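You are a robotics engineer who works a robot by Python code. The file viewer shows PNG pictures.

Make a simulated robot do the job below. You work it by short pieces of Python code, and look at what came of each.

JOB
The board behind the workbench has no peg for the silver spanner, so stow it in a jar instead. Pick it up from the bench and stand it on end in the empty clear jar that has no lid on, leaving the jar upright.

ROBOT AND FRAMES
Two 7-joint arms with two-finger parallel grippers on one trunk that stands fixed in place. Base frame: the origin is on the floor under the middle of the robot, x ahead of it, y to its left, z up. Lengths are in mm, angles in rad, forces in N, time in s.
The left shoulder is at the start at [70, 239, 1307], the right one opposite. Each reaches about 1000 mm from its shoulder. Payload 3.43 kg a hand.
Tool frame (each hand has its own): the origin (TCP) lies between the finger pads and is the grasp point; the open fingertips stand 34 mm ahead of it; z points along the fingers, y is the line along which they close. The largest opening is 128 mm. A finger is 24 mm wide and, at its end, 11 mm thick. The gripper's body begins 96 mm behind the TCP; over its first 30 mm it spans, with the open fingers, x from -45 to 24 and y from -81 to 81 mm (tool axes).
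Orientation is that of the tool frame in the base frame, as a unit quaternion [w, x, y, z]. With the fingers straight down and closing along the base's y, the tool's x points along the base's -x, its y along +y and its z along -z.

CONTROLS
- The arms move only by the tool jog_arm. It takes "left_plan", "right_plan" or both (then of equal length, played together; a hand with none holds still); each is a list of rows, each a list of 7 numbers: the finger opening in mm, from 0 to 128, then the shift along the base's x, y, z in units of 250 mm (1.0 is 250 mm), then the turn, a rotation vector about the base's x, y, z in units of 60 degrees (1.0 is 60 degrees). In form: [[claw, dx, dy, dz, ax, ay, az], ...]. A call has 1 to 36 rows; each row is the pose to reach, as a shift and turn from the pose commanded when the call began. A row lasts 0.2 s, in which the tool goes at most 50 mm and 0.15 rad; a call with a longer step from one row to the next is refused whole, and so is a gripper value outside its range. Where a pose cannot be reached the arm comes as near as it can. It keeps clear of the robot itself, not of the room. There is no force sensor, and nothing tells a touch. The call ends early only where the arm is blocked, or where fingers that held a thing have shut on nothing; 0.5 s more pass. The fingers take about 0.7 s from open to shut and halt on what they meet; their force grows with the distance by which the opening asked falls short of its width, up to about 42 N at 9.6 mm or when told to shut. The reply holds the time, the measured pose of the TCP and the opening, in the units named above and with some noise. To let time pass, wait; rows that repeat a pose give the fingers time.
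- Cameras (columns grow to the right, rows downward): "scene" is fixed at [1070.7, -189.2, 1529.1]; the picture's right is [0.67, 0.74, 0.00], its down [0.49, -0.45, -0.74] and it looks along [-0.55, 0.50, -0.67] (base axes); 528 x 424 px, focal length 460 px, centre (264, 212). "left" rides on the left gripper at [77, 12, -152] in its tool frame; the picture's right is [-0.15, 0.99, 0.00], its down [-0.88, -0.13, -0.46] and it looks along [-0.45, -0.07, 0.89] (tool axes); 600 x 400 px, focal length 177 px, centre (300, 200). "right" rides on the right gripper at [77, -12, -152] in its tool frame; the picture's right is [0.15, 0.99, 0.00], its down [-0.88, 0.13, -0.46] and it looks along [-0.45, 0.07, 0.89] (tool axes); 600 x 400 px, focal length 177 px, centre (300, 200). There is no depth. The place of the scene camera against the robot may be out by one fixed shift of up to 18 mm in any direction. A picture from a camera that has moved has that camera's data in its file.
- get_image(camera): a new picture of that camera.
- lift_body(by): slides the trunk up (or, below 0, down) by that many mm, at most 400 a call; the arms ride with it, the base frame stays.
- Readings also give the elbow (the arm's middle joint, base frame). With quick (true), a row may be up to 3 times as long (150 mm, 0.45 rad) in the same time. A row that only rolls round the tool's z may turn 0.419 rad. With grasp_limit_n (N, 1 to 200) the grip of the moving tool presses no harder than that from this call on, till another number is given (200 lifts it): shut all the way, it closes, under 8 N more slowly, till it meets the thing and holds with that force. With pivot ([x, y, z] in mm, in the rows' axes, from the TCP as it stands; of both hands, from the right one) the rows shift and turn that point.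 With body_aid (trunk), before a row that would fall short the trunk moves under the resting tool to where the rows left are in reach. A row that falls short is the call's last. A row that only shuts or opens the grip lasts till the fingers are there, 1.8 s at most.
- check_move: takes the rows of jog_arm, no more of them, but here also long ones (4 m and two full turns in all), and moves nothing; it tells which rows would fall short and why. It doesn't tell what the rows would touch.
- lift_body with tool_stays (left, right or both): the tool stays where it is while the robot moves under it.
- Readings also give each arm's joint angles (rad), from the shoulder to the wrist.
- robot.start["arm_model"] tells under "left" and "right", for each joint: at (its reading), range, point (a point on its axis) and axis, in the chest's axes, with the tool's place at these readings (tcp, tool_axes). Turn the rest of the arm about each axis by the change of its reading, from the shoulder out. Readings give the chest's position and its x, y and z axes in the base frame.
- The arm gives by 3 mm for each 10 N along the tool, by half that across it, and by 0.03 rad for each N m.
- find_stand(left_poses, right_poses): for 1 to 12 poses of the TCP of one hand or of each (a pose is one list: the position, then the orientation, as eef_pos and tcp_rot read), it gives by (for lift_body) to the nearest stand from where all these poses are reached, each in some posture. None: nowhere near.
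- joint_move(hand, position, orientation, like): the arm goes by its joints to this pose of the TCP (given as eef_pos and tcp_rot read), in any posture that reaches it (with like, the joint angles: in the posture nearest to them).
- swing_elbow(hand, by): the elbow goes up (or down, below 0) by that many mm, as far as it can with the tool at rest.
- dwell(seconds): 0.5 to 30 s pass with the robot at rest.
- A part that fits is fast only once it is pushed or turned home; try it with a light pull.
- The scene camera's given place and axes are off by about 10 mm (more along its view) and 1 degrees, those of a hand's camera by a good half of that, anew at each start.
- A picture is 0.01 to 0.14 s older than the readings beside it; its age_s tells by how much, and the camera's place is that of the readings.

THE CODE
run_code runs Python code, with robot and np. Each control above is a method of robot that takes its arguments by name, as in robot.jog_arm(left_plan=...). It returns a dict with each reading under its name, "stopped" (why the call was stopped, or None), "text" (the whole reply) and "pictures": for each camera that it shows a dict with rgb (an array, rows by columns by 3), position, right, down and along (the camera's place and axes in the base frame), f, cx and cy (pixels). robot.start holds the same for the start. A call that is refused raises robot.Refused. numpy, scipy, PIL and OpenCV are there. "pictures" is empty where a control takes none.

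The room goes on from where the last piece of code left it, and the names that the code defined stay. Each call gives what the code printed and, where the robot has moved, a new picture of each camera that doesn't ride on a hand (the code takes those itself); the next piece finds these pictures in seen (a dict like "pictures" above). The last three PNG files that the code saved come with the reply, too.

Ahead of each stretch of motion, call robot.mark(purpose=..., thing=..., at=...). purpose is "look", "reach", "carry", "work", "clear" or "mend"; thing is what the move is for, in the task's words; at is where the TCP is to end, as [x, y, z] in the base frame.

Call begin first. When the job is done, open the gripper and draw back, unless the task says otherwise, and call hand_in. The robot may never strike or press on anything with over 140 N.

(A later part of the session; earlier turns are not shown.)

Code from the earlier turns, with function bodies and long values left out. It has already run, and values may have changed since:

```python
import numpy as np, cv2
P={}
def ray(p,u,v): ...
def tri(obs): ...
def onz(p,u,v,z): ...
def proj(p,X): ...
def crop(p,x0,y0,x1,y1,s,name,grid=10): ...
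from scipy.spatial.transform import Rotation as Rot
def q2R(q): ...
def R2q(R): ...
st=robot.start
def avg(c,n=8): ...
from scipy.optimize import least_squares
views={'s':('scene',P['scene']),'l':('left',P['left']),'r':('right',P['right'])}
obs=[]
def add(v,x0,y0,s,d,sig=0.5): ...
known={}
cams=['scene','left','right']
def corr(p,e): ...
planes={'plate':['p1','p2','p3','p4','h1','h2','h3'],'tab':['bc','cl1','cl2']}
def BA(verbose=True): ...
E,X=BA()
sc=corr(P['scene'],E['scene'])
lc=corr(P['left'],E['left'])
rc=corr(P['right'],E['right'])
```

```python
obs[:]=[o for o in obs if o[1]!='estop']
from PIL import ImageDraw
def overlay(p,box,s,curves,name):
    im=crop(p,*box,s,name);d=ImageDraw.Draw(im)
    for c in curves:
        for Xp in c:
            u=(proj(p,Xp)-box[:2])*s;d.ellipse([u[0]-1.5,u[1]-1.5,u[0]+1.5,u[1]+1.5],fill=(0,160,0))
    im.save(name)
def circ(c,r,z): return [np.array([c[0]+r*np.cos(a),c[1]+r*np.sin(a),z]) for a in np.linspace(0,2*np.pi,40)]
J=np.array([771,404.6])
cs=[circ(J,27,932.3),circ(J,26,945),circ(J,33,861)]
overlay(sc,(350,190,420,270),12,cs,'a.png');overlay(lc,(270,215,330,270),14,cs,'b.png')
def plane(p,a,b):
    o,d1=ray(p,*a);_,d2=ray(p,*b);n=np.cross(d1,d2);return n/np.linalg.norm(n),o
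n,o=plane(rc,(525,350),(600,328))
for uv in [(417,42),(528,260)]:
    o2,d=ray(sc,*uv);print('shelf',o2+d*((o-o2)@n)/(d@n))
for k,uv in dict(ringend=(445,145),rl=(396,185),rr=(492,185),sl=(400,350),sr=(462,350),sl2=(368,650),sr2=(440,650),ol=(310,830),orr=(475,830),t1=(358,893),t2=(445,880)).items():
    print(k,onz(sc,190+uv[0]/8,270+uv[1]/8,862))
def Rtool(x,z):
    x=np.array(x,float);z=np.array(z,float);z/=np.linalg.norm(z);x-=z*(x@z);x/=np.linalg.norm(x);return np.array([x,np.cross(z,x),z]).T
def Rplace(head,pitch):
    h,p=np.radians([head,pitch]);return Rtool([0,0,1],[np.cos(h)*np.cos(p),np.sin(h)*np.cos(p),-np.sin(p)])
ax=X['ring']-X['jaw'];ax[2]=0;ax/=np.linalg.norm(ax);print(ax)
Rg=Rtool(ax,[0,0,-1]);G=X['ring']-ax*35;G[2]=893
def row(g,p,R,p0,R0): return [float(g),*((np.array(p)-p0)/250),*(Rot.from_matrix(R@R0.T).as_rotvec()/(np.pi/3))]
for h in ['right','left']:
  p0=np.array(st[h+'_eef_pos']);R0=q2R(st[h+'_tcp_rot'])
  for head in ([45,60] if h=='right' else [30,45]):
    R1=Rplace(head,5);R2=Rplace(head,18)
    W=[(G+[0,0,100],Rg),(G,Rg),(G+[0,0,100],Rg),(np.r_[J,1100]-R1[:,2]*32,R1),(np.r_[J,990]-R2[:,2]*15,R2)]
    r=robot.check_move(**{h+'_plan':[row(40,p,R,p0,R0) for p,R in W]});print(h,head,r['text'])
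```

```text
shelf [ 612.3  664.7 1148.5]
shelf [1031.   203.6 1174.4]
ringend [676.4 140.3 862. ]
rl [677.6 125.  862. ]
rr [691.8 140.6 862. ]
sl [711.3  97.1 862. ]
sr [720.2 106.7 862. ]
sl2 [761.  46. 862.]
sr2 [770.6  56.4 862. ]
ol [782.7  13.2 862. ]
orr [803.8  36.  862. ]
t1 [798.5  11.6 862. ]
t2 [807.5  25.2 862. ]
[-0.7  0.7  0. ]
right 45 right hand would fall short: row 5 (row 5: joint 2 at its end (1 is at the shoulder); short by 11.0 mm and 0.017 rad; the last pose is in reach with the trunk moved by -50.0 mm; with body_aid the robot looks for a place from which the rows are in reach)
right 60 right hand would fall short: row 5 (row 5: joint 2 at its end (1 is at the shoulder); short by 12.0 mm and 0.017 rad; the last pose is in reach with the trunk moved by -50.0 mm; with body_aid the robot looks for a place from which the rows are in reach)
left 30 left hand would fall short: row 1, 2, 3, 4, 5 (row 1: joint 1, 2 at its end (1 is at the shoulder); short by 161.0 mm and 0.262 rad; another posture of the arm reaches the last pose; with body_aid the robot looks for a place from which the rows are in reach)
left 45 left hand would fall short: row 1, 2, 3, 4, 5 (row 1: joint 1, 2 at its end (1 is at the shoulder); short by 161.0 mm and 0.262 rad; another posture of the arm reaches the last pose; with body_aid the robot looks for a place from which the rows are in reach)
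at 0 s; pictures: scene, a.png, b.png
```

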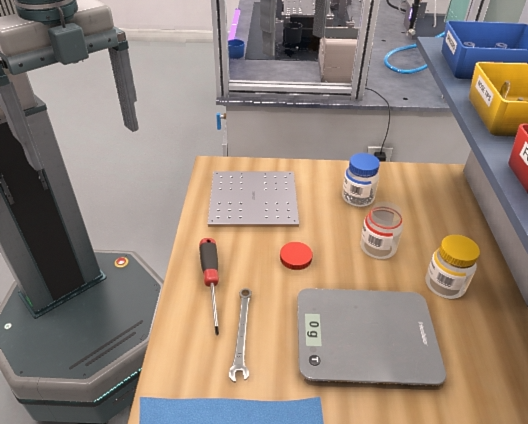

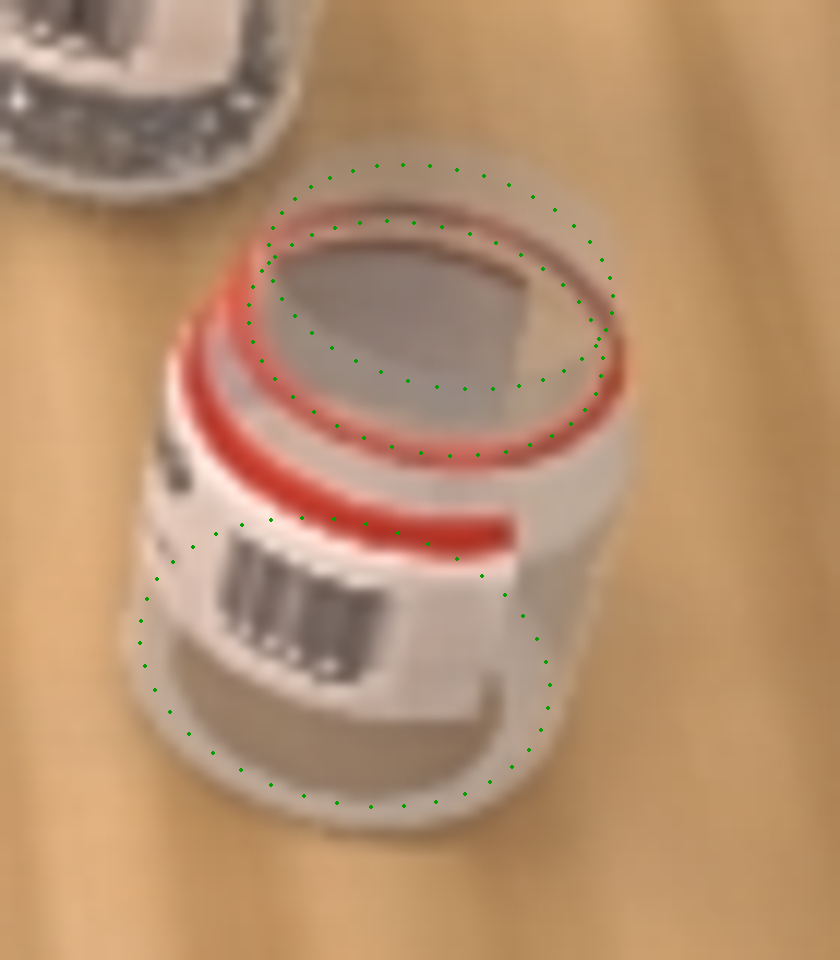

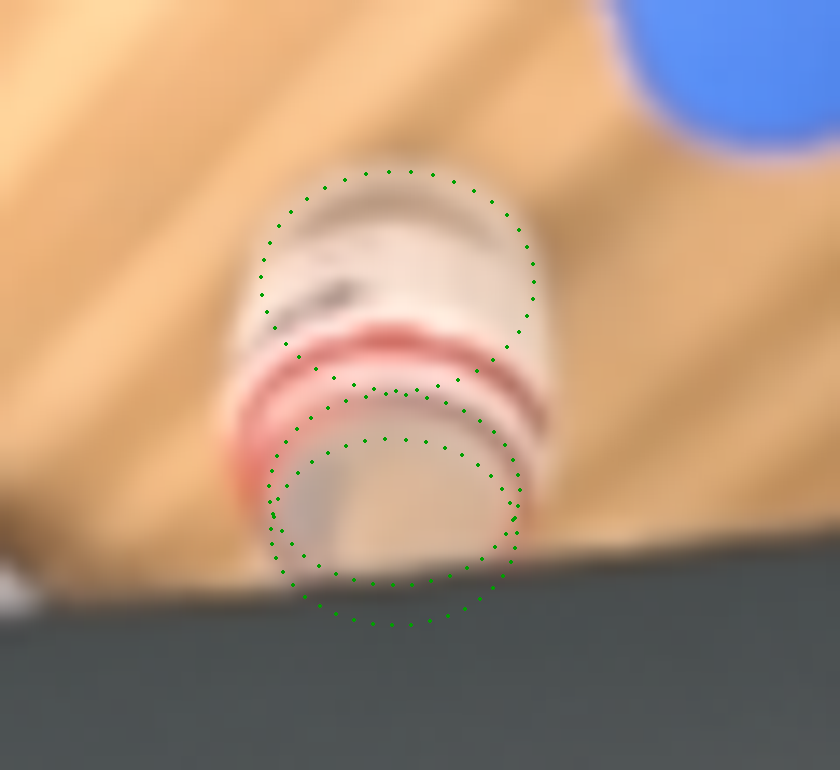

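```python
crop(P['right'],440,220,600,400,6,'a.png');crop(P['scene'],400,0,528,320,4,'b.png')
for z in (1100,1150,1200):
    a,b=onz(sc,417,42,z),onz(sc,528,260,z);d=(b-a)/np.linalg.norm(b-a);print(z,a,b,np.round(d*100),np.cross(d,np.r_[J,z]-a)[2])
a,b=onz(sc,196.5,156,858),onz(sc,128,424,858);print('front',100*(b-a)/np.linalg.norm(b-a))
for head in (40,50,60):
  for extra in (0,20,35):
    R1=Rplace(head,12);hd=np.array([np.cos(np.radians(head)),np.sin(np.radians(head)),0])
    tip=np.r_[J,862]+R1[:,0]*126;T=tip-R1[:,2]*31+hd*extra
    W=[(G+[0,0,100],Rg),(G,Rg),(T+[0,0,110],R1),(T,R1)]
    r=robot.find_stand(right_poses=[[*map(float,p),*map(float,R2q(R))] for p,R in W]);print(head,extra,T,r['text'])
AM=st['arm_model']['right']
def FK(q,cz):
    Rr=np.eye(3);t=np.zeros(3);pts=[]
    for i in range(7):
        p=np.array(AM['point'][i]);a=np.array(AM['axis'][i]);pts.append(Rr@p+t)
        Ri=Rot.from_rotvec(a/np.linalg.norm(a)*(q[i]-AM['at'][i])).as_matrix()
        t=t+Rr@(p-Ri@p);Rr=Rr@Ri
    c=np.array([4.8,2.8,cz])
    return Rr@np.array(AM['tcp'])+t+c,Rr@np.array(AM['tool_axes']).T,np.array(pts)+c
lo,hi=np.array(AM['range']).T
def IK(p,R,q0,cz):
    def f(q):
        a,b,_=FK(q,cz);return np.r_[a-p,300*Rot.from_matrix(b@R.T).as_rotvec(),3*(q-q0)]
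    s=least_squares(f,np.clip(q0,lo+.051,hi-.051),bounds=(lo+.05,hi-.05));return s.x,np.linalg.norm(s.fun[:6])
from scipy.spatial.transform import Slerp
for dz in (-80,-130):
  R1=Rplace(48,12);T=np.r_[J,862]+R1[:,0]*126-R1[:,2]*31
  W=[(np.array(st['right_eef_pos'])+[0,0,dz],q2R(st['right_tcp_rot'])),(G+[0,0,70],Rg),(G,Rg),(G+[0,0,70],Rg),(T+[0,0,110],R1),(T,R1)]
  q=np.array(AM['at'])
  for (pa,Ra),(pb,Rb) in zip(W,W[1:]):
    sl=Slerp([0,1],Rot.from_matrix([Ra,Rb]))
    for s in np.linspace(0,1,11)[1:]: q,e=IK(pa+(pb-pa)*s,sl(s).as_matrix(),q,1307+dz)
    pts=FK(q,1307+dz)[2];print(dz,np.round(q,2).tolist(),round(e,1),pts[3],pts[5])
```

```text
1100 [ 549.2  781.8 1100. ] [1020.8  293.5 1100. ] [ 69. -72.   0.] -102.54404636658285
1150 [ 614.2  661.2 1150. ] [1027.7  233.1 1150. ] [ 69. -72.   0.] -65.46907066280689
1200 [ 679.1  540.6 1200. ] [1034.6  172.6 1200. ] [ 69. -72.   0.] -28.39409495903105
front [ 70.6 -70.8   0. ]
40 0 [767.8 401.9 991.7] by: None
40 20 [783.2 414.8 991.7] by: None
40 35 [794.7 424.4 991.7] by: None
50 0 [768.3 401.4 991.7] by: None
50 20 [781.2 416.8 991.7] by: None
50 35 [790.8 428.3 991.7] by: None
60 0 [768.9 401.  991.7] by: None
60 20 [778.9 418.3 991.7] by: None
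60 35 [786.4 431.3 991.7] by: None
-80 [1.69, -0.17, -2.01, 0.83, -1.16, 1.33, -1.44] 0.0 [ 485.8 -137.2 1266.2] [ 709.9  107.2 1199. ]
-80 [1.59, -0.19, -2.05, 0.78, -1.2, 1.26, -1.46] 0.0 [ 485.4 -128.4 1221.2] [ 709.9  107.2 1129. ]
-80 [1.69, -0.17, -2.01, 0.83, -1.16, 1.33, -1.44] 0.0 [ 485.8 -137.1 1266.2] [ 709.9  107.2 1199. ]
-80 [1.31, -0.34, -1.33, 0.87, -2.8, 0.44, 0.85] 0.1 [ 453.   -67.2 1134.5] [ 613.8  230.  1150.9]
-80 [1.12, -0.35, -1.25, 0.76, -2.81, 0.28, 0.63] 16.3 [ 427.4  -62.  1066.7] [ 620.3  215.2 1048.2]
-130 [1.76, -0.17, -1.98, 0.83, -1.12, 1.39, -1.45] 0.0 [ 482.3 -138.7 1245.8] [ 709.9  107.2 1199. ]
-130 [1.67, -0.18, -2.03, 0.82, -1.17, 1.31, -1.44] 0.0 [ 486.2 -135.  1204.7] [ 709.9  107.2 1129. ]
-130 [1.76, -0.17, -1.98, 0.83, -1.12, 1.39, -1.45] 0.0 [ 482.3 -138.7 1245.8] [ 709.9  107.2 1199. ]
-130 [1.71, -0.35, -1.96, 0.9, 0.31, -0.33, -1.41] 0.4 [ 459.7  -63.1 1221.8] [ 613.7  229.6 1150.6]
-130 [1.41, -0.35, -1.77, 0.8, 0.04, -0.33, -1.56] 0.1 [ 455.4  -61.1 1108.9] [ 613.8  229.9 1040.7]
at 0 s; pictures: scene, a.png, b.png
```

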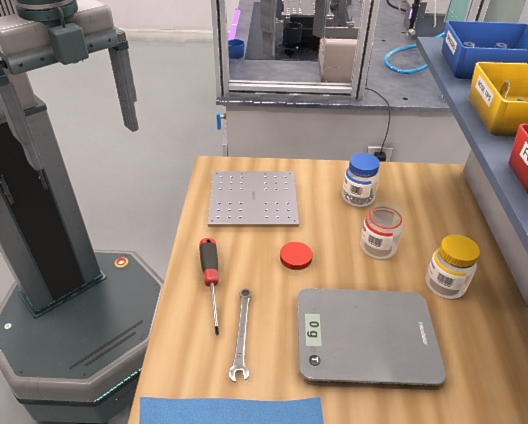

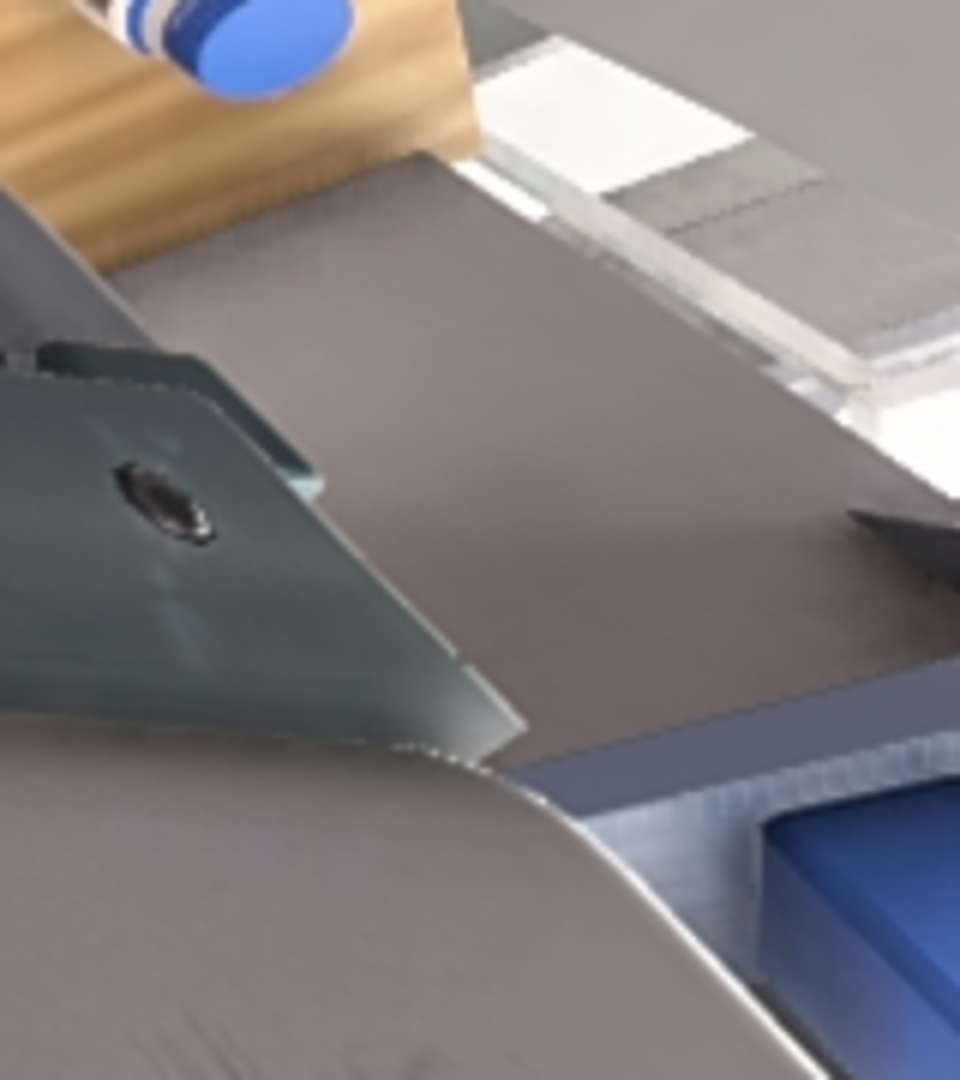

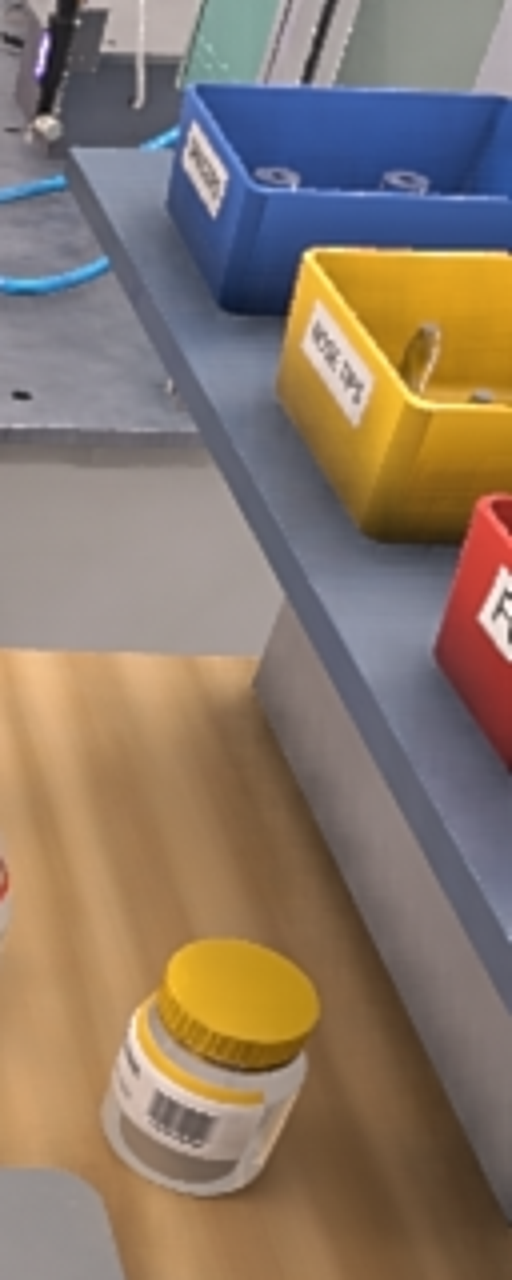

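```python
def fs(W,h='right'):
    return robot.find_stand(**{h+'_poses':[[*map(float,p),*map(float,R2q(R))] for p,R in W]})['text']
for h in ('right','left'):
  print(h,'G',fs([(G,Rg)],h),'G+70',fs([(G+[0,0,70],Rg)],h),'G+100',fs([(G+[0,0,100],Rg)],h))
  for head in (35,50,65):
    for pitch in (0,12):
      R1=Rplace(head,pitch);T=np.r_[J,862]+R1[:,0]*126-R1[:,2]*31
      print(h,head,pitch,fs([(T,R1)],h),fs([(T+[0,0,105],R1)],h))
```

```text
right G by: -200.0 G+70 by: -100.0 G+100 by: -100.0
right 35 0 by: -300.0 by: -200.0
right 35 12 by: -200.0 by: -100.0
right 50 0 by: -300.0 by: -200.0
right 50 12 by: -200.0 by: -100.0
right 65 0 by: -300.0 by: -200.0
right 65 12 by: None by: None
left G by: -100.0 G+70 by: -100.0 G+100 by: 0.0
left 35 0 by: 0.0 by: 0.0
left 35 12 by: 0.0 by: 0.0
left 50 0 by: 0.0 by: 0.0
left 50 12 by: 0.0 by: 0.0
left 65 0 by: -200.0 by: -100.0
left 65 12 by: -200.0 by: -100.0
at 0 s; pictures: scene
```

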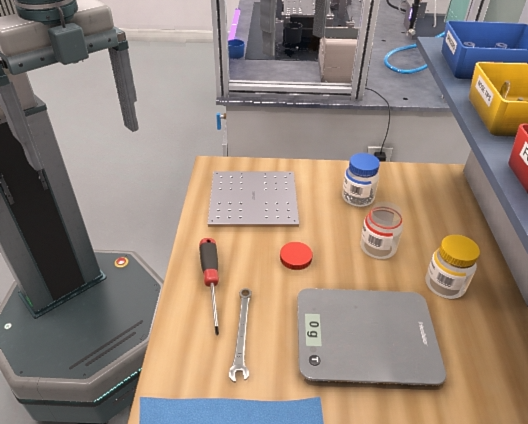

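```python
print('socket',tri([(sc,380,156),(lc,444,89),(rc,555,137.5)]))
print('hole in machine table',tri([(sc,405.5,98.5),(lc,538,73.5)]))
z=tri([(sc,405.5,98.5),(lc,538,73.5)])[0][2]
print([onz(sc,u,v,z) for u,v in [(217,99),(445,107)]])
p0=np.array(st['right_eef_pos']);R0=q2R(st['right_tcp_rot'])
for dz in (100,150,200):
  for head in (30,40,50):
    R1=Rplace(head,8);R2=Rplace(head,12);T=np.r_[J,862]+R2[:,0]*126-R2[:,2]*31
    W=[(G+[0,0,70],Rg),(G,Rg),(G+[0,0,70],Rg),(T+[0,0,110]-R1[:,2]*[10,10,0],R1),(T,R2),(T+[-10,10,-10],R2),(T+[10,10,-10],R2),(T-R2[:,2]*80+[0,0,30],R2)]
    r=robot.check_move(right_plan=[row(40,p+[0,0,dz],R,p0,R0) for p,R in W]);print(dz,head,r['text'])
print(r.keys())
```

```text
socket (array([404.4, 972.3, 613.4]), [8.1, 2.0, 6.2])
hole in machine table (array([ 401.8, 1065.9,  800.2]), [0.2, 0.2])
[array([ -0.5, 611.8, 800.2]), array([ 517.3, 1111.7,  800.2])]
100 30 right hand would fall short: row 4, 5, 6, 7, 8 (row 4: joint 2, 5 at its end (1 is at the shoulder); short by 13.0 mm and 0.087 rad; another posture of the arm reaches the last pose; with body_aid the robot looks for a place from which the rows are in reach)
100 40 right hand would fall short: row 4, 5, 6, 7, 8 (row 4: joint 5 at its end (1 is at the shoulder); short by 21.0 mm and 0.157 rad; another posture of the arm reaches the last pose; with body_aid the robot looks for a place from which the rows are in reach)
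100 50 right hand would fall short: row 7 (row 7: joint 2 at its end (1 is at the shoulder); short by 8.0 mm and 0.0 rad; another posture of the arm reaches the last pose; with body_aid the robot looks for a place from which the rows are in reach)
150 30 right hand would fall short: row 5, 6, 7, 8 (row 5: joint 2, 5 at its end (1 is at the shoulder); short by 99.0 mm and 0.087 rad; another posture of the arm reaches the last pose; with body_aid the robot looks for a place from which the rows are in reach)
150 40 right hand would fall short: row 4, 5, 6, 7, 8 (row 4: joint 5 at its end (1 is at the shoulder); short by 16.0 mm and 0.105 rad; another posture of the arm reaches the last pose; with body_aid the robot looks for a place from which the rows are in reach)
150 50 every row is in reach
200 30 right hand would fall short: row 5, 6, 7 (row 5: joint 2, 5 at its end (1 is at the shoulder); short by 74.0 mm and 0.052 rad; another posture of the arm reaches the last pose; with body_aid the robot looks for a place from which the rows are in reach)
200 40 right hand would fall short: row 6, 7, 8 (row 6: joint 2, 5 at its end (1 is at the shoulder); short by 16.0 mm and 0.0 rad; another posture of the arm reaches the last pose; with body_aid the robot looks for a place from which the rows are in reach)
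200 50 every row is in reach
dict_keys(['stopped', 'text', 'every row is in reach', 'pictures'])
at 0 s; pictures: scene
```

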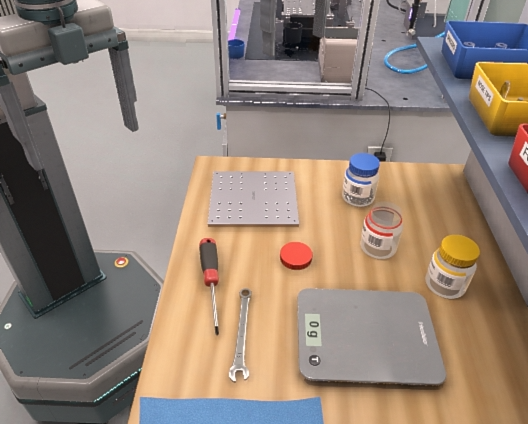

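```python
for dz in (140,170):
  for head in (50,55,60,65):
    R1=Rplace(head,8);R2=Rplace(head,12);T=np.r_[J,862]+R2[:,0]*126-R2[:,2]*31
    W=[(G+[0,0,70],Rg),(G,Rg),(G+[0,0,70],Rg),(T+[0,0,110]-R1[:,2]*[10,10,0],R1),(T,R2),(T+[-10,10,-10],R2),(T+[10,10,-10],R2),(T-R2[:,2]*80+[0,0,30],R2)]
    r=robot.check_move(right_plan=[row(40,p+[0,0,dz],R,p0,R0) for p,R in W]);print(dz,head,r['text'])
    q=np.array(AM['at']);W=[(p0-[0,0,dz],R0)]+W[:5]
    for k,((pa,Ra),(pb,Rb)) in enumerate(zip(W,W[1:])):
      sl=Slerp([0,1],Rot.from_matrix([Ra,Rb]))
      for s in np.linspace(0,1,11)[1:]: q,e=IK(pa+(pb-pa)*s,sl(s).as_matrix(),q,1307-dz)
      if k>=3: pts=FK(q,1307-dz)[2];print('    ',np.round(q,2).tolist(),round(e,1),pts[3],pts[5])
```

```text
140 50 every row is in reach
     [1.34, -0.29, -1.27, 0.98, -2.78, 0.46, 0.81] 0.1 [ 463.7  -85.7 1087.9] [ 611.8  214.8 1134.6]
     [1.23, -0.35, -1.33, 0.81, -2.81, 0.33, 0.79] 0.0 [ 443.4  -63.9 1045.8] [ 620.   224.6 1040.8]
140 55 every row is in reach
     [1.82, -0.35, -2.21, 0.94, -0.47, -0.28, -0.41] 0.1 [ 455.9  -66.8 1246. ] [ 629.   201.6 1134.5]
     [1.5, -0.35, -1.95, 0.77, -0.3, -0.16, -1.01] 0.1 [ 460.4  -62.8 1130.2] [ 636.2  211.9 1040.7]
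140 60 every row is in reach
     [1.69, -0.28, -1.96, 0.89, -0.71, -0.12, -0.48] 0.0 [ 471.7  -90.5 1204.8] [ 647.2  190.  1134.5]
     [1.44, -0.33, -1.79, 0.7, -0.91, 0.0, -0.6] 0.0 [ 460.   -68.  1108.5] [ 653.5  201.1 1040.8]
140 65 right hand would fall short: row 7 (row 7: joint 2 at its end (1 is at the shoulder); short by 8.0 mm and 0.0 rad; another posture of the arm reaches the last pose; with body_aid the robot looks for a place from which the rows are in reach)
     [1.54, -0.26, -1.65, 0.81, -0.82, 0.1, -0.72] 0.0 [ 476.3  -99.  1155.6] [ 666.4  180.  1134.5]
     [1.33, -0.35, -1.48, 0.6, -0.89, 0.22, -0.98] 0.0 [ 451.8  -62.7 1078. ] [ 671.7  191.6 1040.7]
170 50 every row is in reach
     [1.86, -0.35, -2.15, 0.99, -0.04, -0.33, -0.82] 0.3 [ 451.2  -65.8 1234.7] [ 611.8  214.5 1134.4]
     [1.56, -0.35, -1.94, 0.85, 0.06, -0.29, -1.31] 0.1 [ 461.9  -62.7 1124. ] [ 620.   224.5 1040.7]
170 55 every row is in reach
     [1.87, -0.35, -2.21, 0.95, -0.44, -0.25, -0.39] 0.1 [ 450.9  -66.9 1237.6] [ 629.   201.6 1134.5]
     [1.59, -0.35, -2.01, 0.81, -0.25, -0.17, -0.95] 0.1 [ 462.5  -63.6 1131.6] [ 636.3  212.  1040.7]
170 60 every row is in reach
     [1.75, -0.28, -1.98, 0.9, -0.69, -0.1, -0.44] 0.0 [ 468.5  -89.9 1198.6] [ 647.2  190.  1134.5]
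     [1.53, -0.33, -1.89, 0.75, -0.84, -0.02, -0.53] 0.0 [ 464.7  -70.5 1111.5] [ 653.6  201.1 1040.8]
170 65 every row is in reach
     [1.61, -0.25, -1.68, 0.82, -0.8, 0.1, -0.67] 0.0 [ 476.4  -99.3 1150.5] [ 666.4  180.  1134.5]
     [1.41, -0.33, -1.57, 0.66, -0.86, 0.19, -0.87] 0.0 [ 460.4  -70.4 1073.9] [ 671.7  191.6 1040.7]
at 0 s; pictures: scene
```

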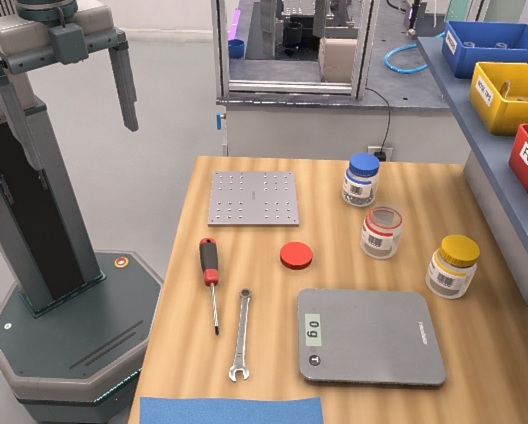

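```python
robot.mark(purpose='reach',thing='silver spanner',at=[float(v) for v in G])
cur=robot.lift_body(by=-170);print(cur['text'])
P1={c:avg(c,6) for c in cams}
crop(P1['right'],230,0,600,300,4,'a.png');crop(P1['left'],100,0,400,280,4,'b.png');crop(P1['scene'],0,0,400,330,3,'c.png')
for c in ('right','left'):
    pc=corr(P1[c],E[c]);print(c,P1[c]['position'],{k:np.round(proj(pc,v),1).tolist() for k,v in X.items()})
```

```text
time: 2.8
left_eef_pos: [472.6, 450.9, 1023.4]
left_tcp_rot: [-0.001, -0.001, 1.0, 0.0]
left_finger_gap: 127.7
left_joint angles: [-0.387, 2.061, 0.4, 2.023, 1.969, -1.349, 0.6]
left_elbow: [177.7, 607.8, 1322.8]
right_eef_pos: [522.7, -9.0, 1017.3]
right_tcp_rot: [-0.001, 0.0, 1.0, -0.001]
right_finger_gap: 128.0
right_joint angles: [2.046, 0.293, -1.848, 1.85, -1.162, 1.337, -1.698]
right_elbow: [445.7, -333.6, 1319.0]
trunk travel left (down, up): [-617.0, 323.0]
chest position: [4.4, 2.2, 1136.9]
chest axes: [[1.0, 0.0, -0.0035], [0.0, 1.0, -0.0016], [0.0035, 0.0016, 1.0]]
right [ 443.7  -19.9 1170.2] {'bc': [603.4, 3.4], 'blue': [576.1, 284.7], 'btn': [331.3, 297.7], 'cl1': [245.1, 241.1], 'cl2': [315.9, 300.2], 'disp': [350.0, 289.0], 'estop': [-7260.2, 19422.7], 'h1': [435.7, 166.9], 'h2': [462.2, 222.2], 'h3': [527.9, 109.6], 'jaw': [300.2, 270.0], 'led': [269.8, -96.2], 'lid': [414.1, 250.1], 'p1': [542.8, 86.8], 'p2': [559.3, 182.0], 'p3': [455.1, 233.3], 'p4': [419.1, 165.2], 'ring': [354.7, 242.6], 'sh': [389.4, 198.0], 'tip': [311.6, 248.6]}
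left [ 396.2  461.2 1175.1] {'bc': [187.0, 28.4], 'blue': [339.3, 268.8], 'btn': [200.7, 314.1], 'cl1': [101.5, 282.8], 'cl2': [199.1, 317.5], 'disp': [209.2, 303.9], 'estop': [-904.4, 1809.1], 'h1': [179.4, 191.6], 'h2': [249.2, 227.6], 'h3': [204.9, 126.8], 'jaw': [161.2, 296.0], 'led': [99.9, -11.1], 'lid': [231.6, 260.3], 'p1': [197.9, 106.5], 'p2': [299.4, 171.9], 'p3': [253.2, 238.1], 'p4': [165.5, 194.2], 'ring': [179.7, 265.3], 'sh': [152.4, 228.3], 'tip': [152.6, 277.5]}
at 3 s; pictures: scene, a.png, b.png, c.png
```

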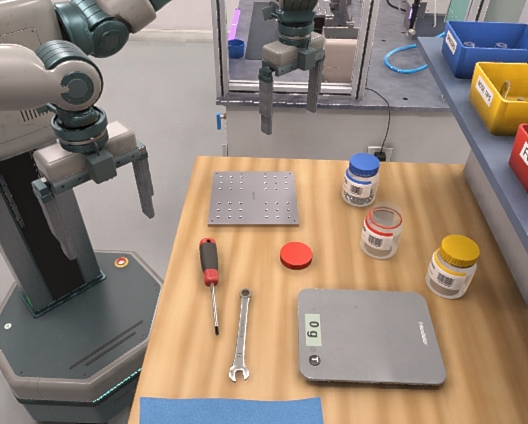

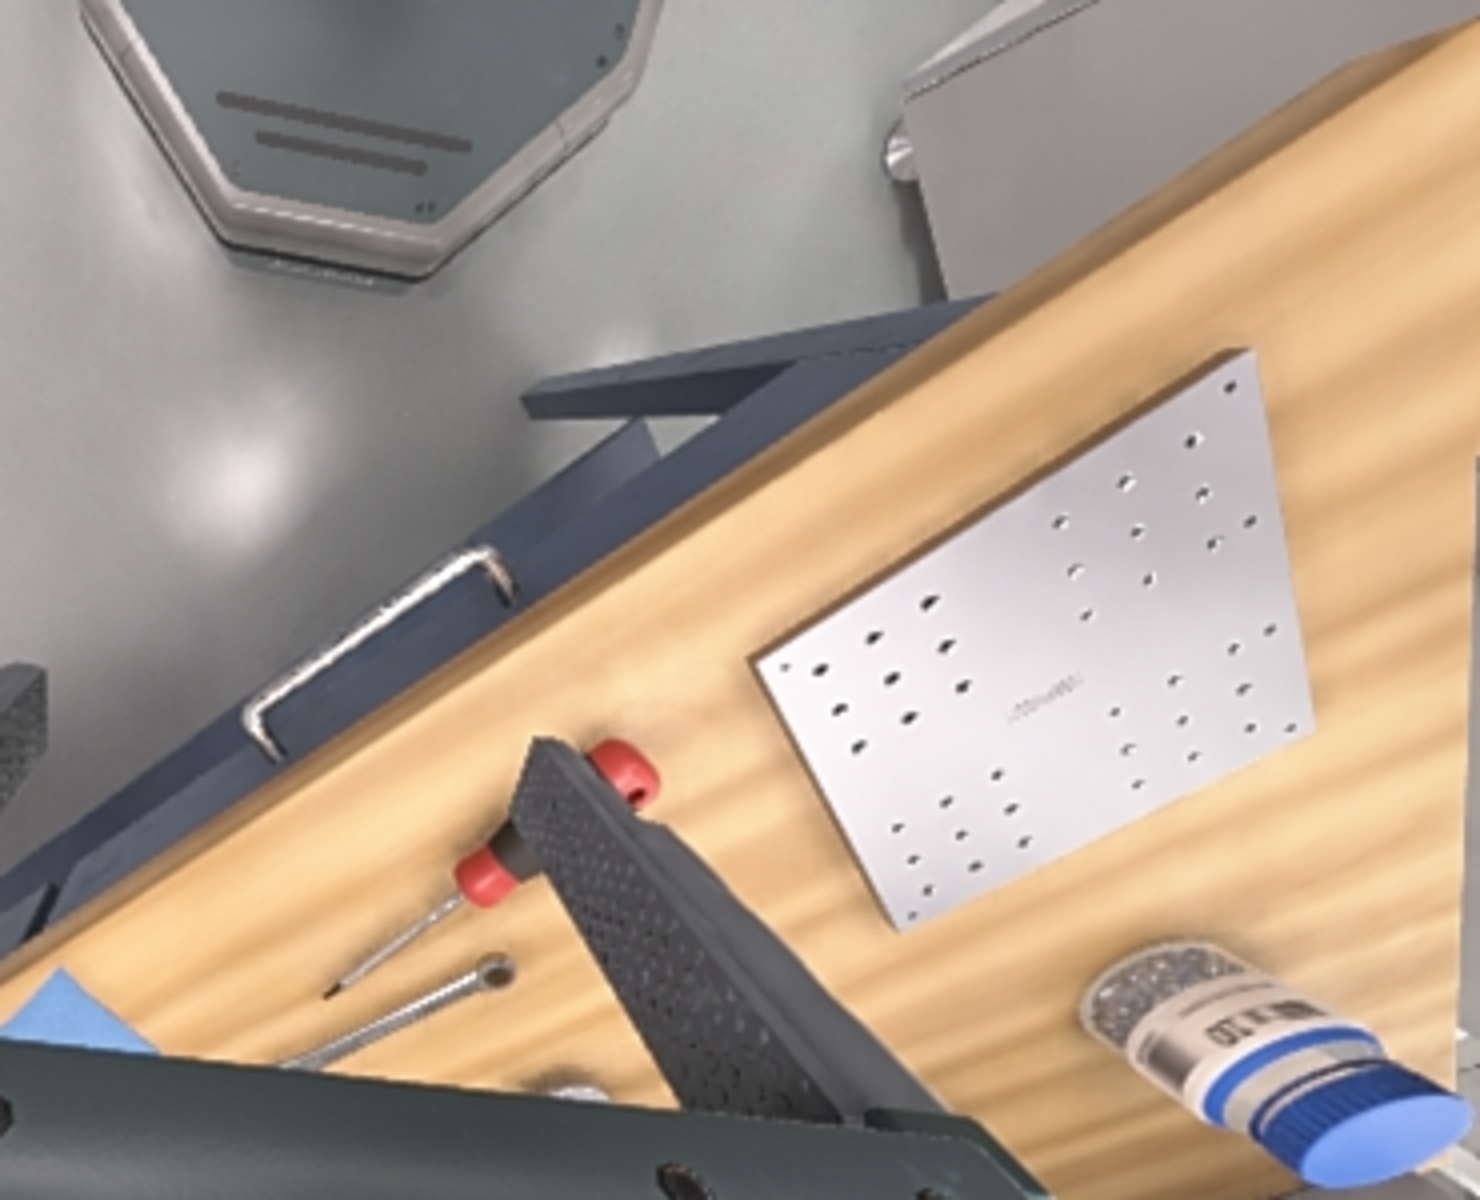

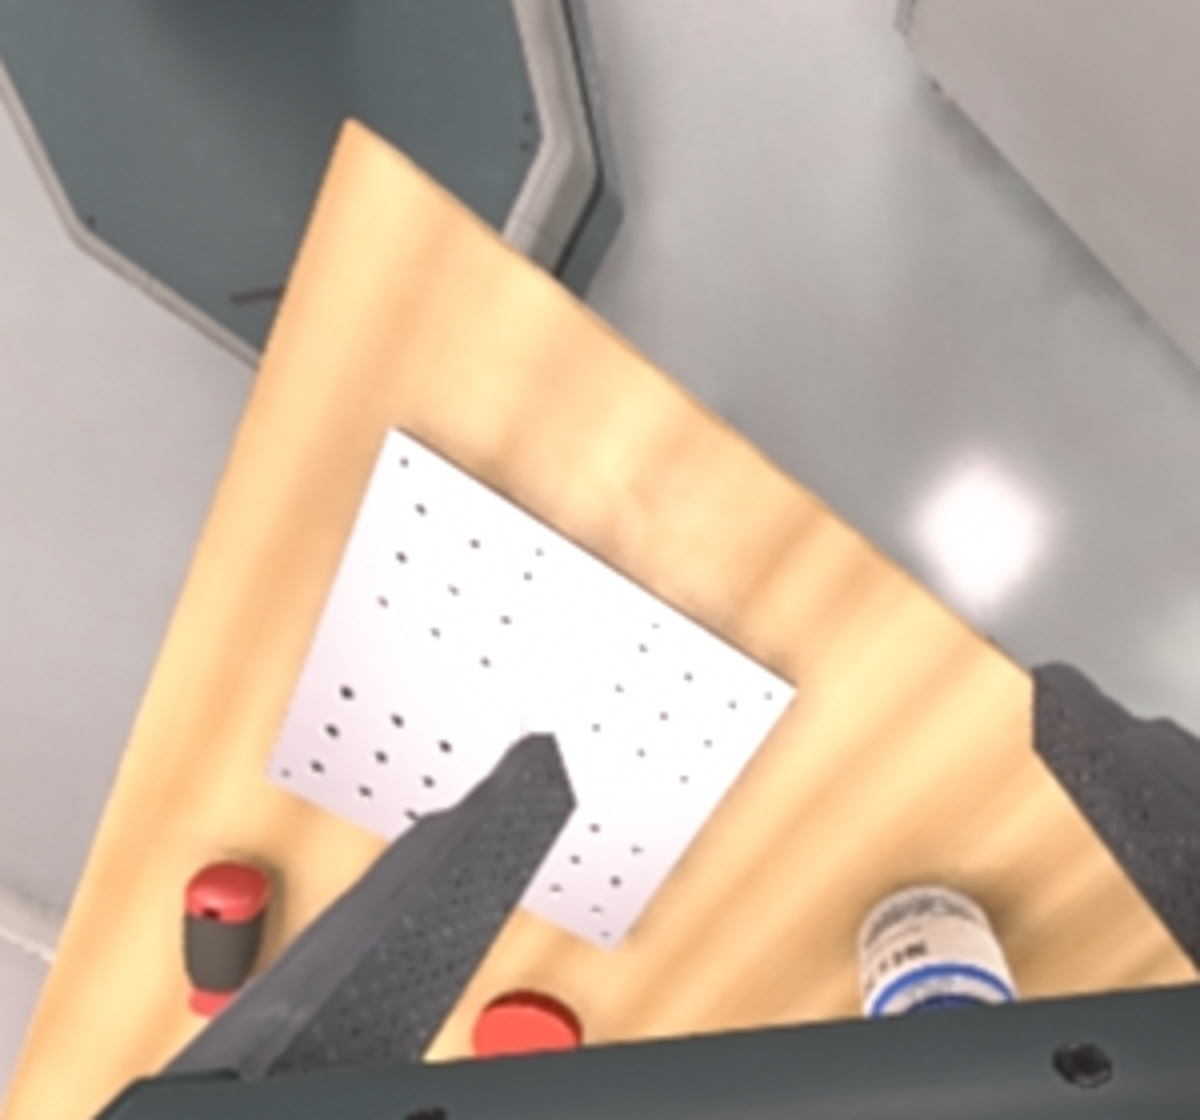

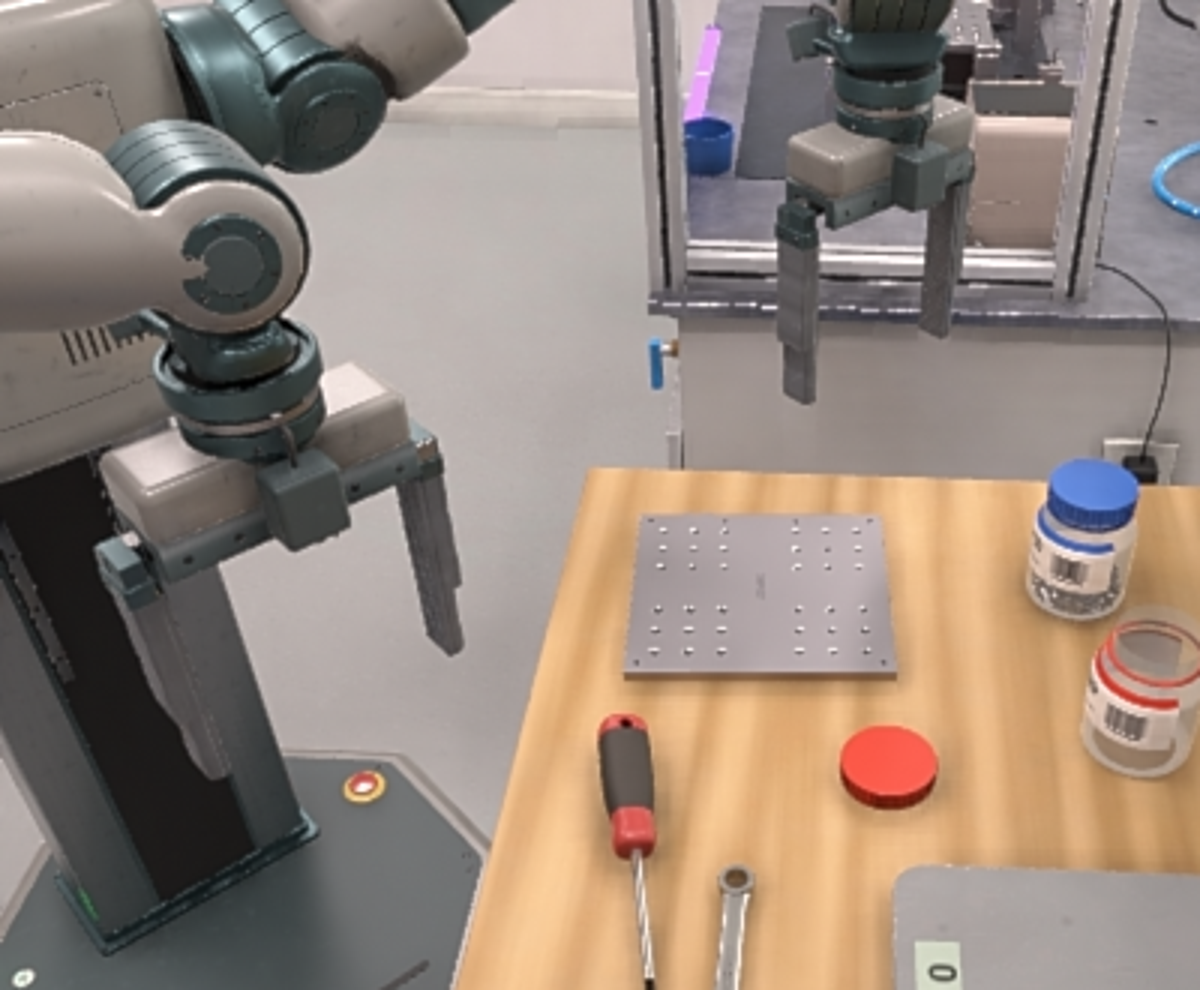

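```python
views['r1']=('right',P1['right']);views['l1']=('left',P1['left'])
add('r1',230,0,4,dict(p1=(1252,348),p2=(1316,730),p3=(901,934),p4=(755,662),blue=(1386,1140),sh=(637,795),h1=(821,670),h2=(928,890),h3=(1192,441),ring=(497,972),tip=(324,997),cl1=(60,966)))
add('l1',100,0,4,dict(bc=(348,116),p1=(392,427),p2=(798,689),p3=(612,952),p4=(266,775),sh=(211,913),h1=(317,767),h2=(598,909),h3=(421,510)))
# nominal camera mount in tool frame
def camB(p): return np.array([p['right'],p['down'],p['along']]).T
Ms=[(q2R(s['right_tcp_rot']).T@camB(p),q2R(s['right_tcp_rot']).T@(p['position']-s['right_eef_pos'])) for s,p in ((st,P['right']),(cur,P1['right']))]
print([(np.round(a,4).tolist(),b) for a,b in Ms])
def pose(r): return np.array(r['right_eef_pos'],float),q2R(r['right_tcp_rot'])
cp,cR=pose(cur)
def ease(s): return s*s*(3-2*s)
def bez(Q,s):
    Q=[np.array(q,float) for q in Q]
    while len(Q)>1: Q=[a+(b-a)*s for a,b in zip(Q,Q[1:])]
    return Q[0]
def sl(Ra,Rb,s): return Slerp([0,1],Rot.from_matrix([Ra,Rb]))(float(np.clip(s,0,1))).as_matrix()
def go(W,**kw):
    global cp,cR,cur
    cur=robot.jog_arm(right_plan=[row(g,p,R,cp,cR) for g,p,R in W],**kw)
    cp,cR=np.array(W[-1][1]),W[-1][2]
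    print(cur['stopped']);print('\n'.join(l for l in cur['text'].split('\n') if not l.startswith('left')))
    p,R=pose(cur);print('cmd',cp,'err',p-cp,np.degrees(Rot.from_matrix(R@cR.T).as_rotvec()))
G=X['ring']-ax*38;G[2]=893
H=G+[0,0,35]
n=10
W=[(128-92*min(1,(i/n)*1.2),bez([cp,H+[0,0,70],H],ease(i/n)),sl(cR,Rg,ease(min(1,i/(n-1))))) for i in range(1,n+1)]
print(robot.check_move(right_plan=[row(g,p,R,cp,cR) for g,p,R in W])['text'])
go(W)
P2={c:avg(c,10) for c in ('right','scene')}
crop(P2['right'],0,0,600,400,2,'a.png');crop(P2['right'],220,110,400,280,7,'b.png');crop(P2['scene'],190,230,300,400,7,'c.png')
pc=corr(P2['right'],E['right']);print({k:np.round(proj(pc,v),1).tolist() for k,v in X.items()})
```

```text
[([[0.1457, -0.8811, -0.4499], [0.9893, 0.1298, 0.0662], [0.0, -0.4548, 0.8906]], array([  78. ,  -11.6, -152. ])), ([[0.1475, -0.8801, -0.4514], [0.989, 0.1321, 0.0654], [0.0021, -0.4561, 0.89]], array([  79.3,  -11.2, -152.7]))]
every row is in reach
None
time: 6.1
right_eef_pos: [710.7, 104.3, 928.9]
right_tcp_rot: [0.002, 0.379, 0.925, 0.0]
right_finger_gap: 35.4
right_joint angles: [1.78, -0.145, -1.962, 0.867, -1.141, 1.393, -1.429]
right_elbow: [482.4, -149.9, 1212.3]
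right joints allow a turn about the tool's z of: [4.538, -1.571]
trunk travel left (down, up): [-617.0, 323.0]
chest position: [4.0, 1.9, 1136.8]
chest axes: [[1.0, 0.0, -0.004], [0.0, 1.0, -0.0023], [0.004, 0.0023, 1.0]]
cmd [712.  105.1 928. ] err [-1.3 -0.8  0.9] [-0.1 -0.2  0.3]
{'bc': [-4468.8, -30318.5], 'blue': [5605.9, -4271.7], 'btn': [370.1, 251.1], 'cl1': [201.9, 253.2], 'cl2': [360.8, 266.9], 'disp': [383.6, 220.3], 'estop': [386.3, -878.0], 'h1': [253.6, -193.0], 'h2': [482.7, -147.5], 'h3': [240.1, -1252.1], 'jaw': [292.5, 242.9], 'led': [64.8, -37.5], 'lid': [426.1, 56.8], 'p1': [130.5, -1829.6], 'p2': [955.4, -1349.5], 'p3': [492.6, -91.5], 'p4': [222.8, -138.2], 'ring': [309.1, 146.2], 'sh': [232.9, -4.1], 'tip': [269.1, 205.4]}
at 6 s; pictures: scene, a.png, b.png, c.png
```

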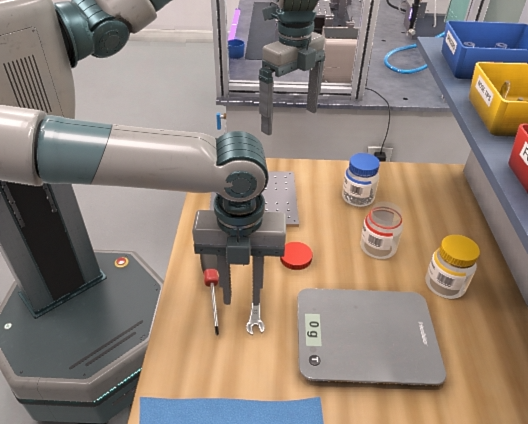

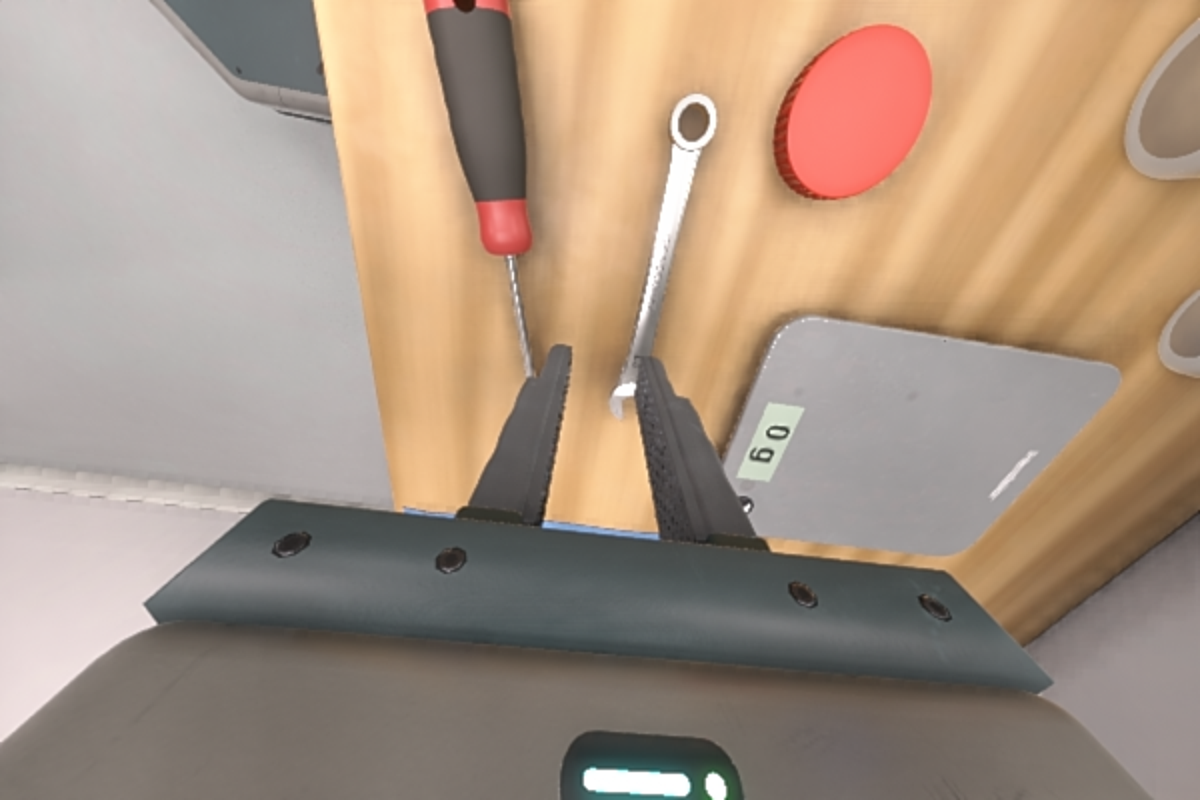

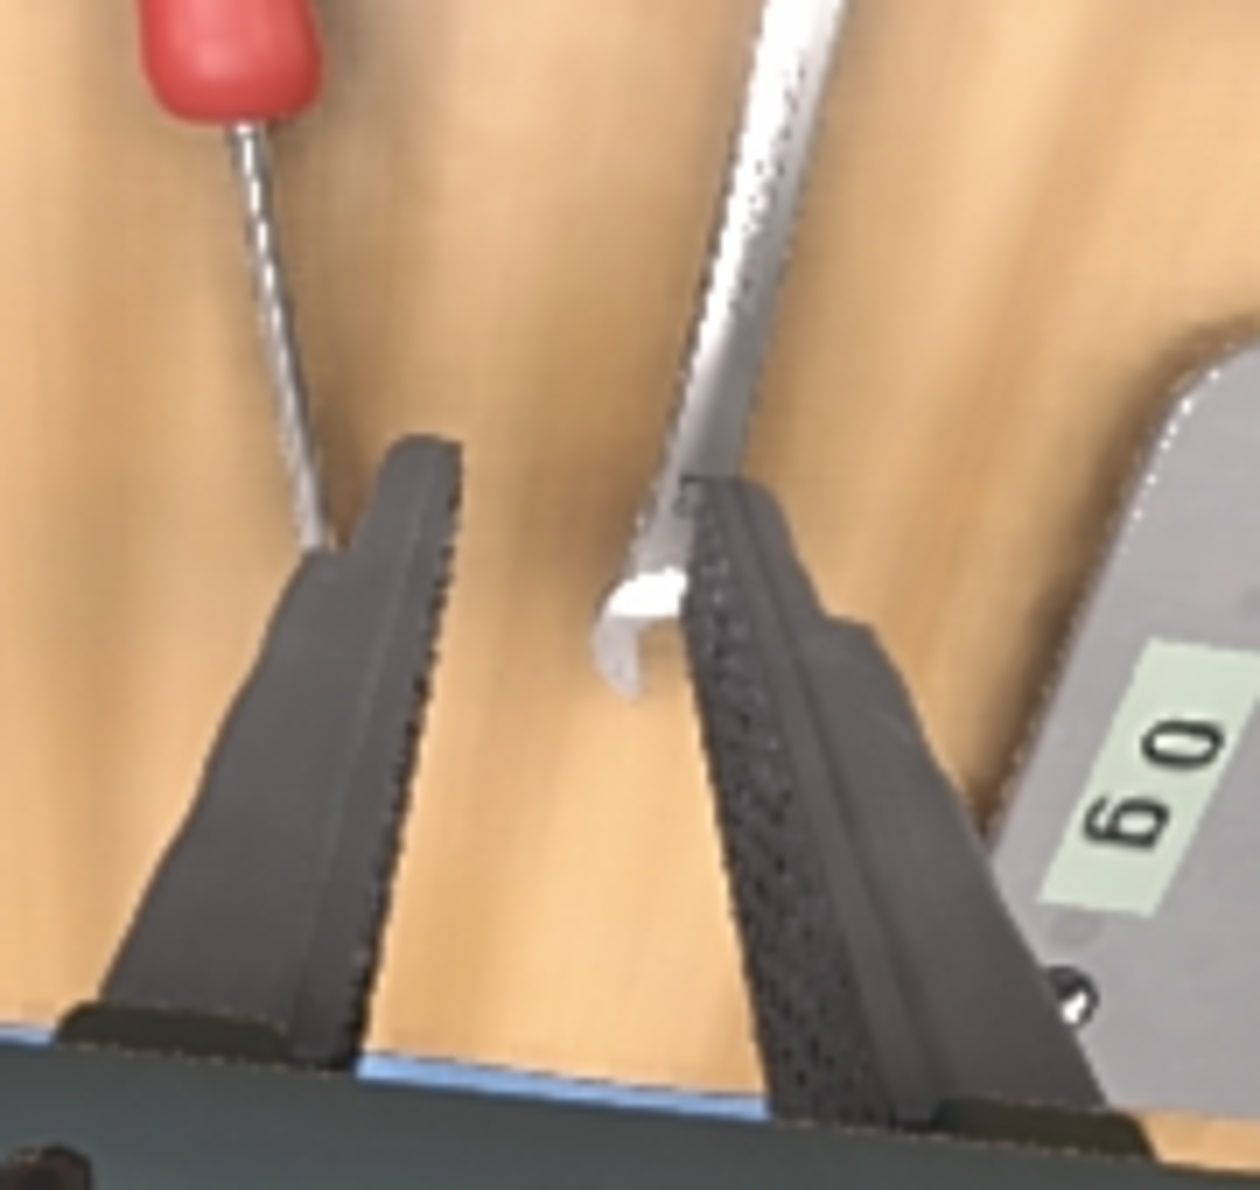

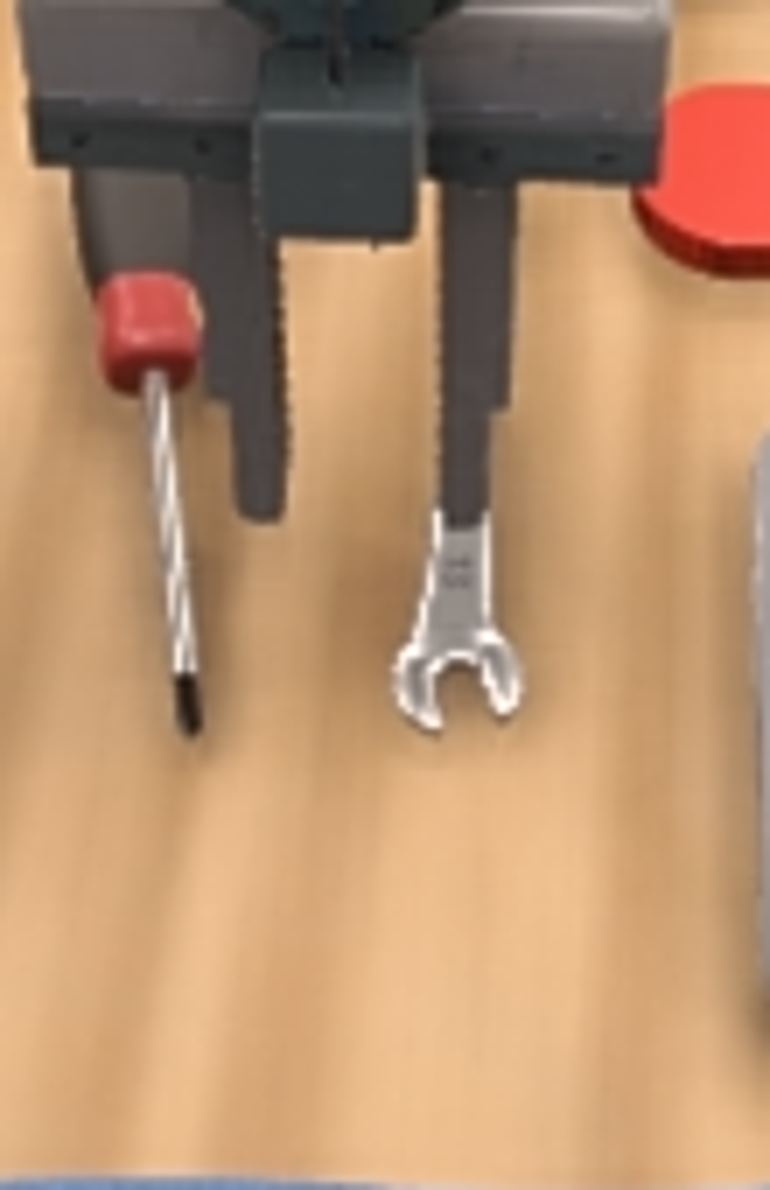

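```python
P2b={c:avg(c,6) for c in cams}
print('diff',np.abs(P2b['right']['rgb'].astype(int)-P2['right']['rgb'])[30:220,290:370].max())
crop(P2b['right'],290,30,390,220,7,'a.png');crop(P2b['left'],140,200,280,290,8,'b.png');crop(P2b['right'],360,0,600,290,4,'c.png')
```

```text
diff 4
at 6 s; pictures: a.png, b.png, c.png
```

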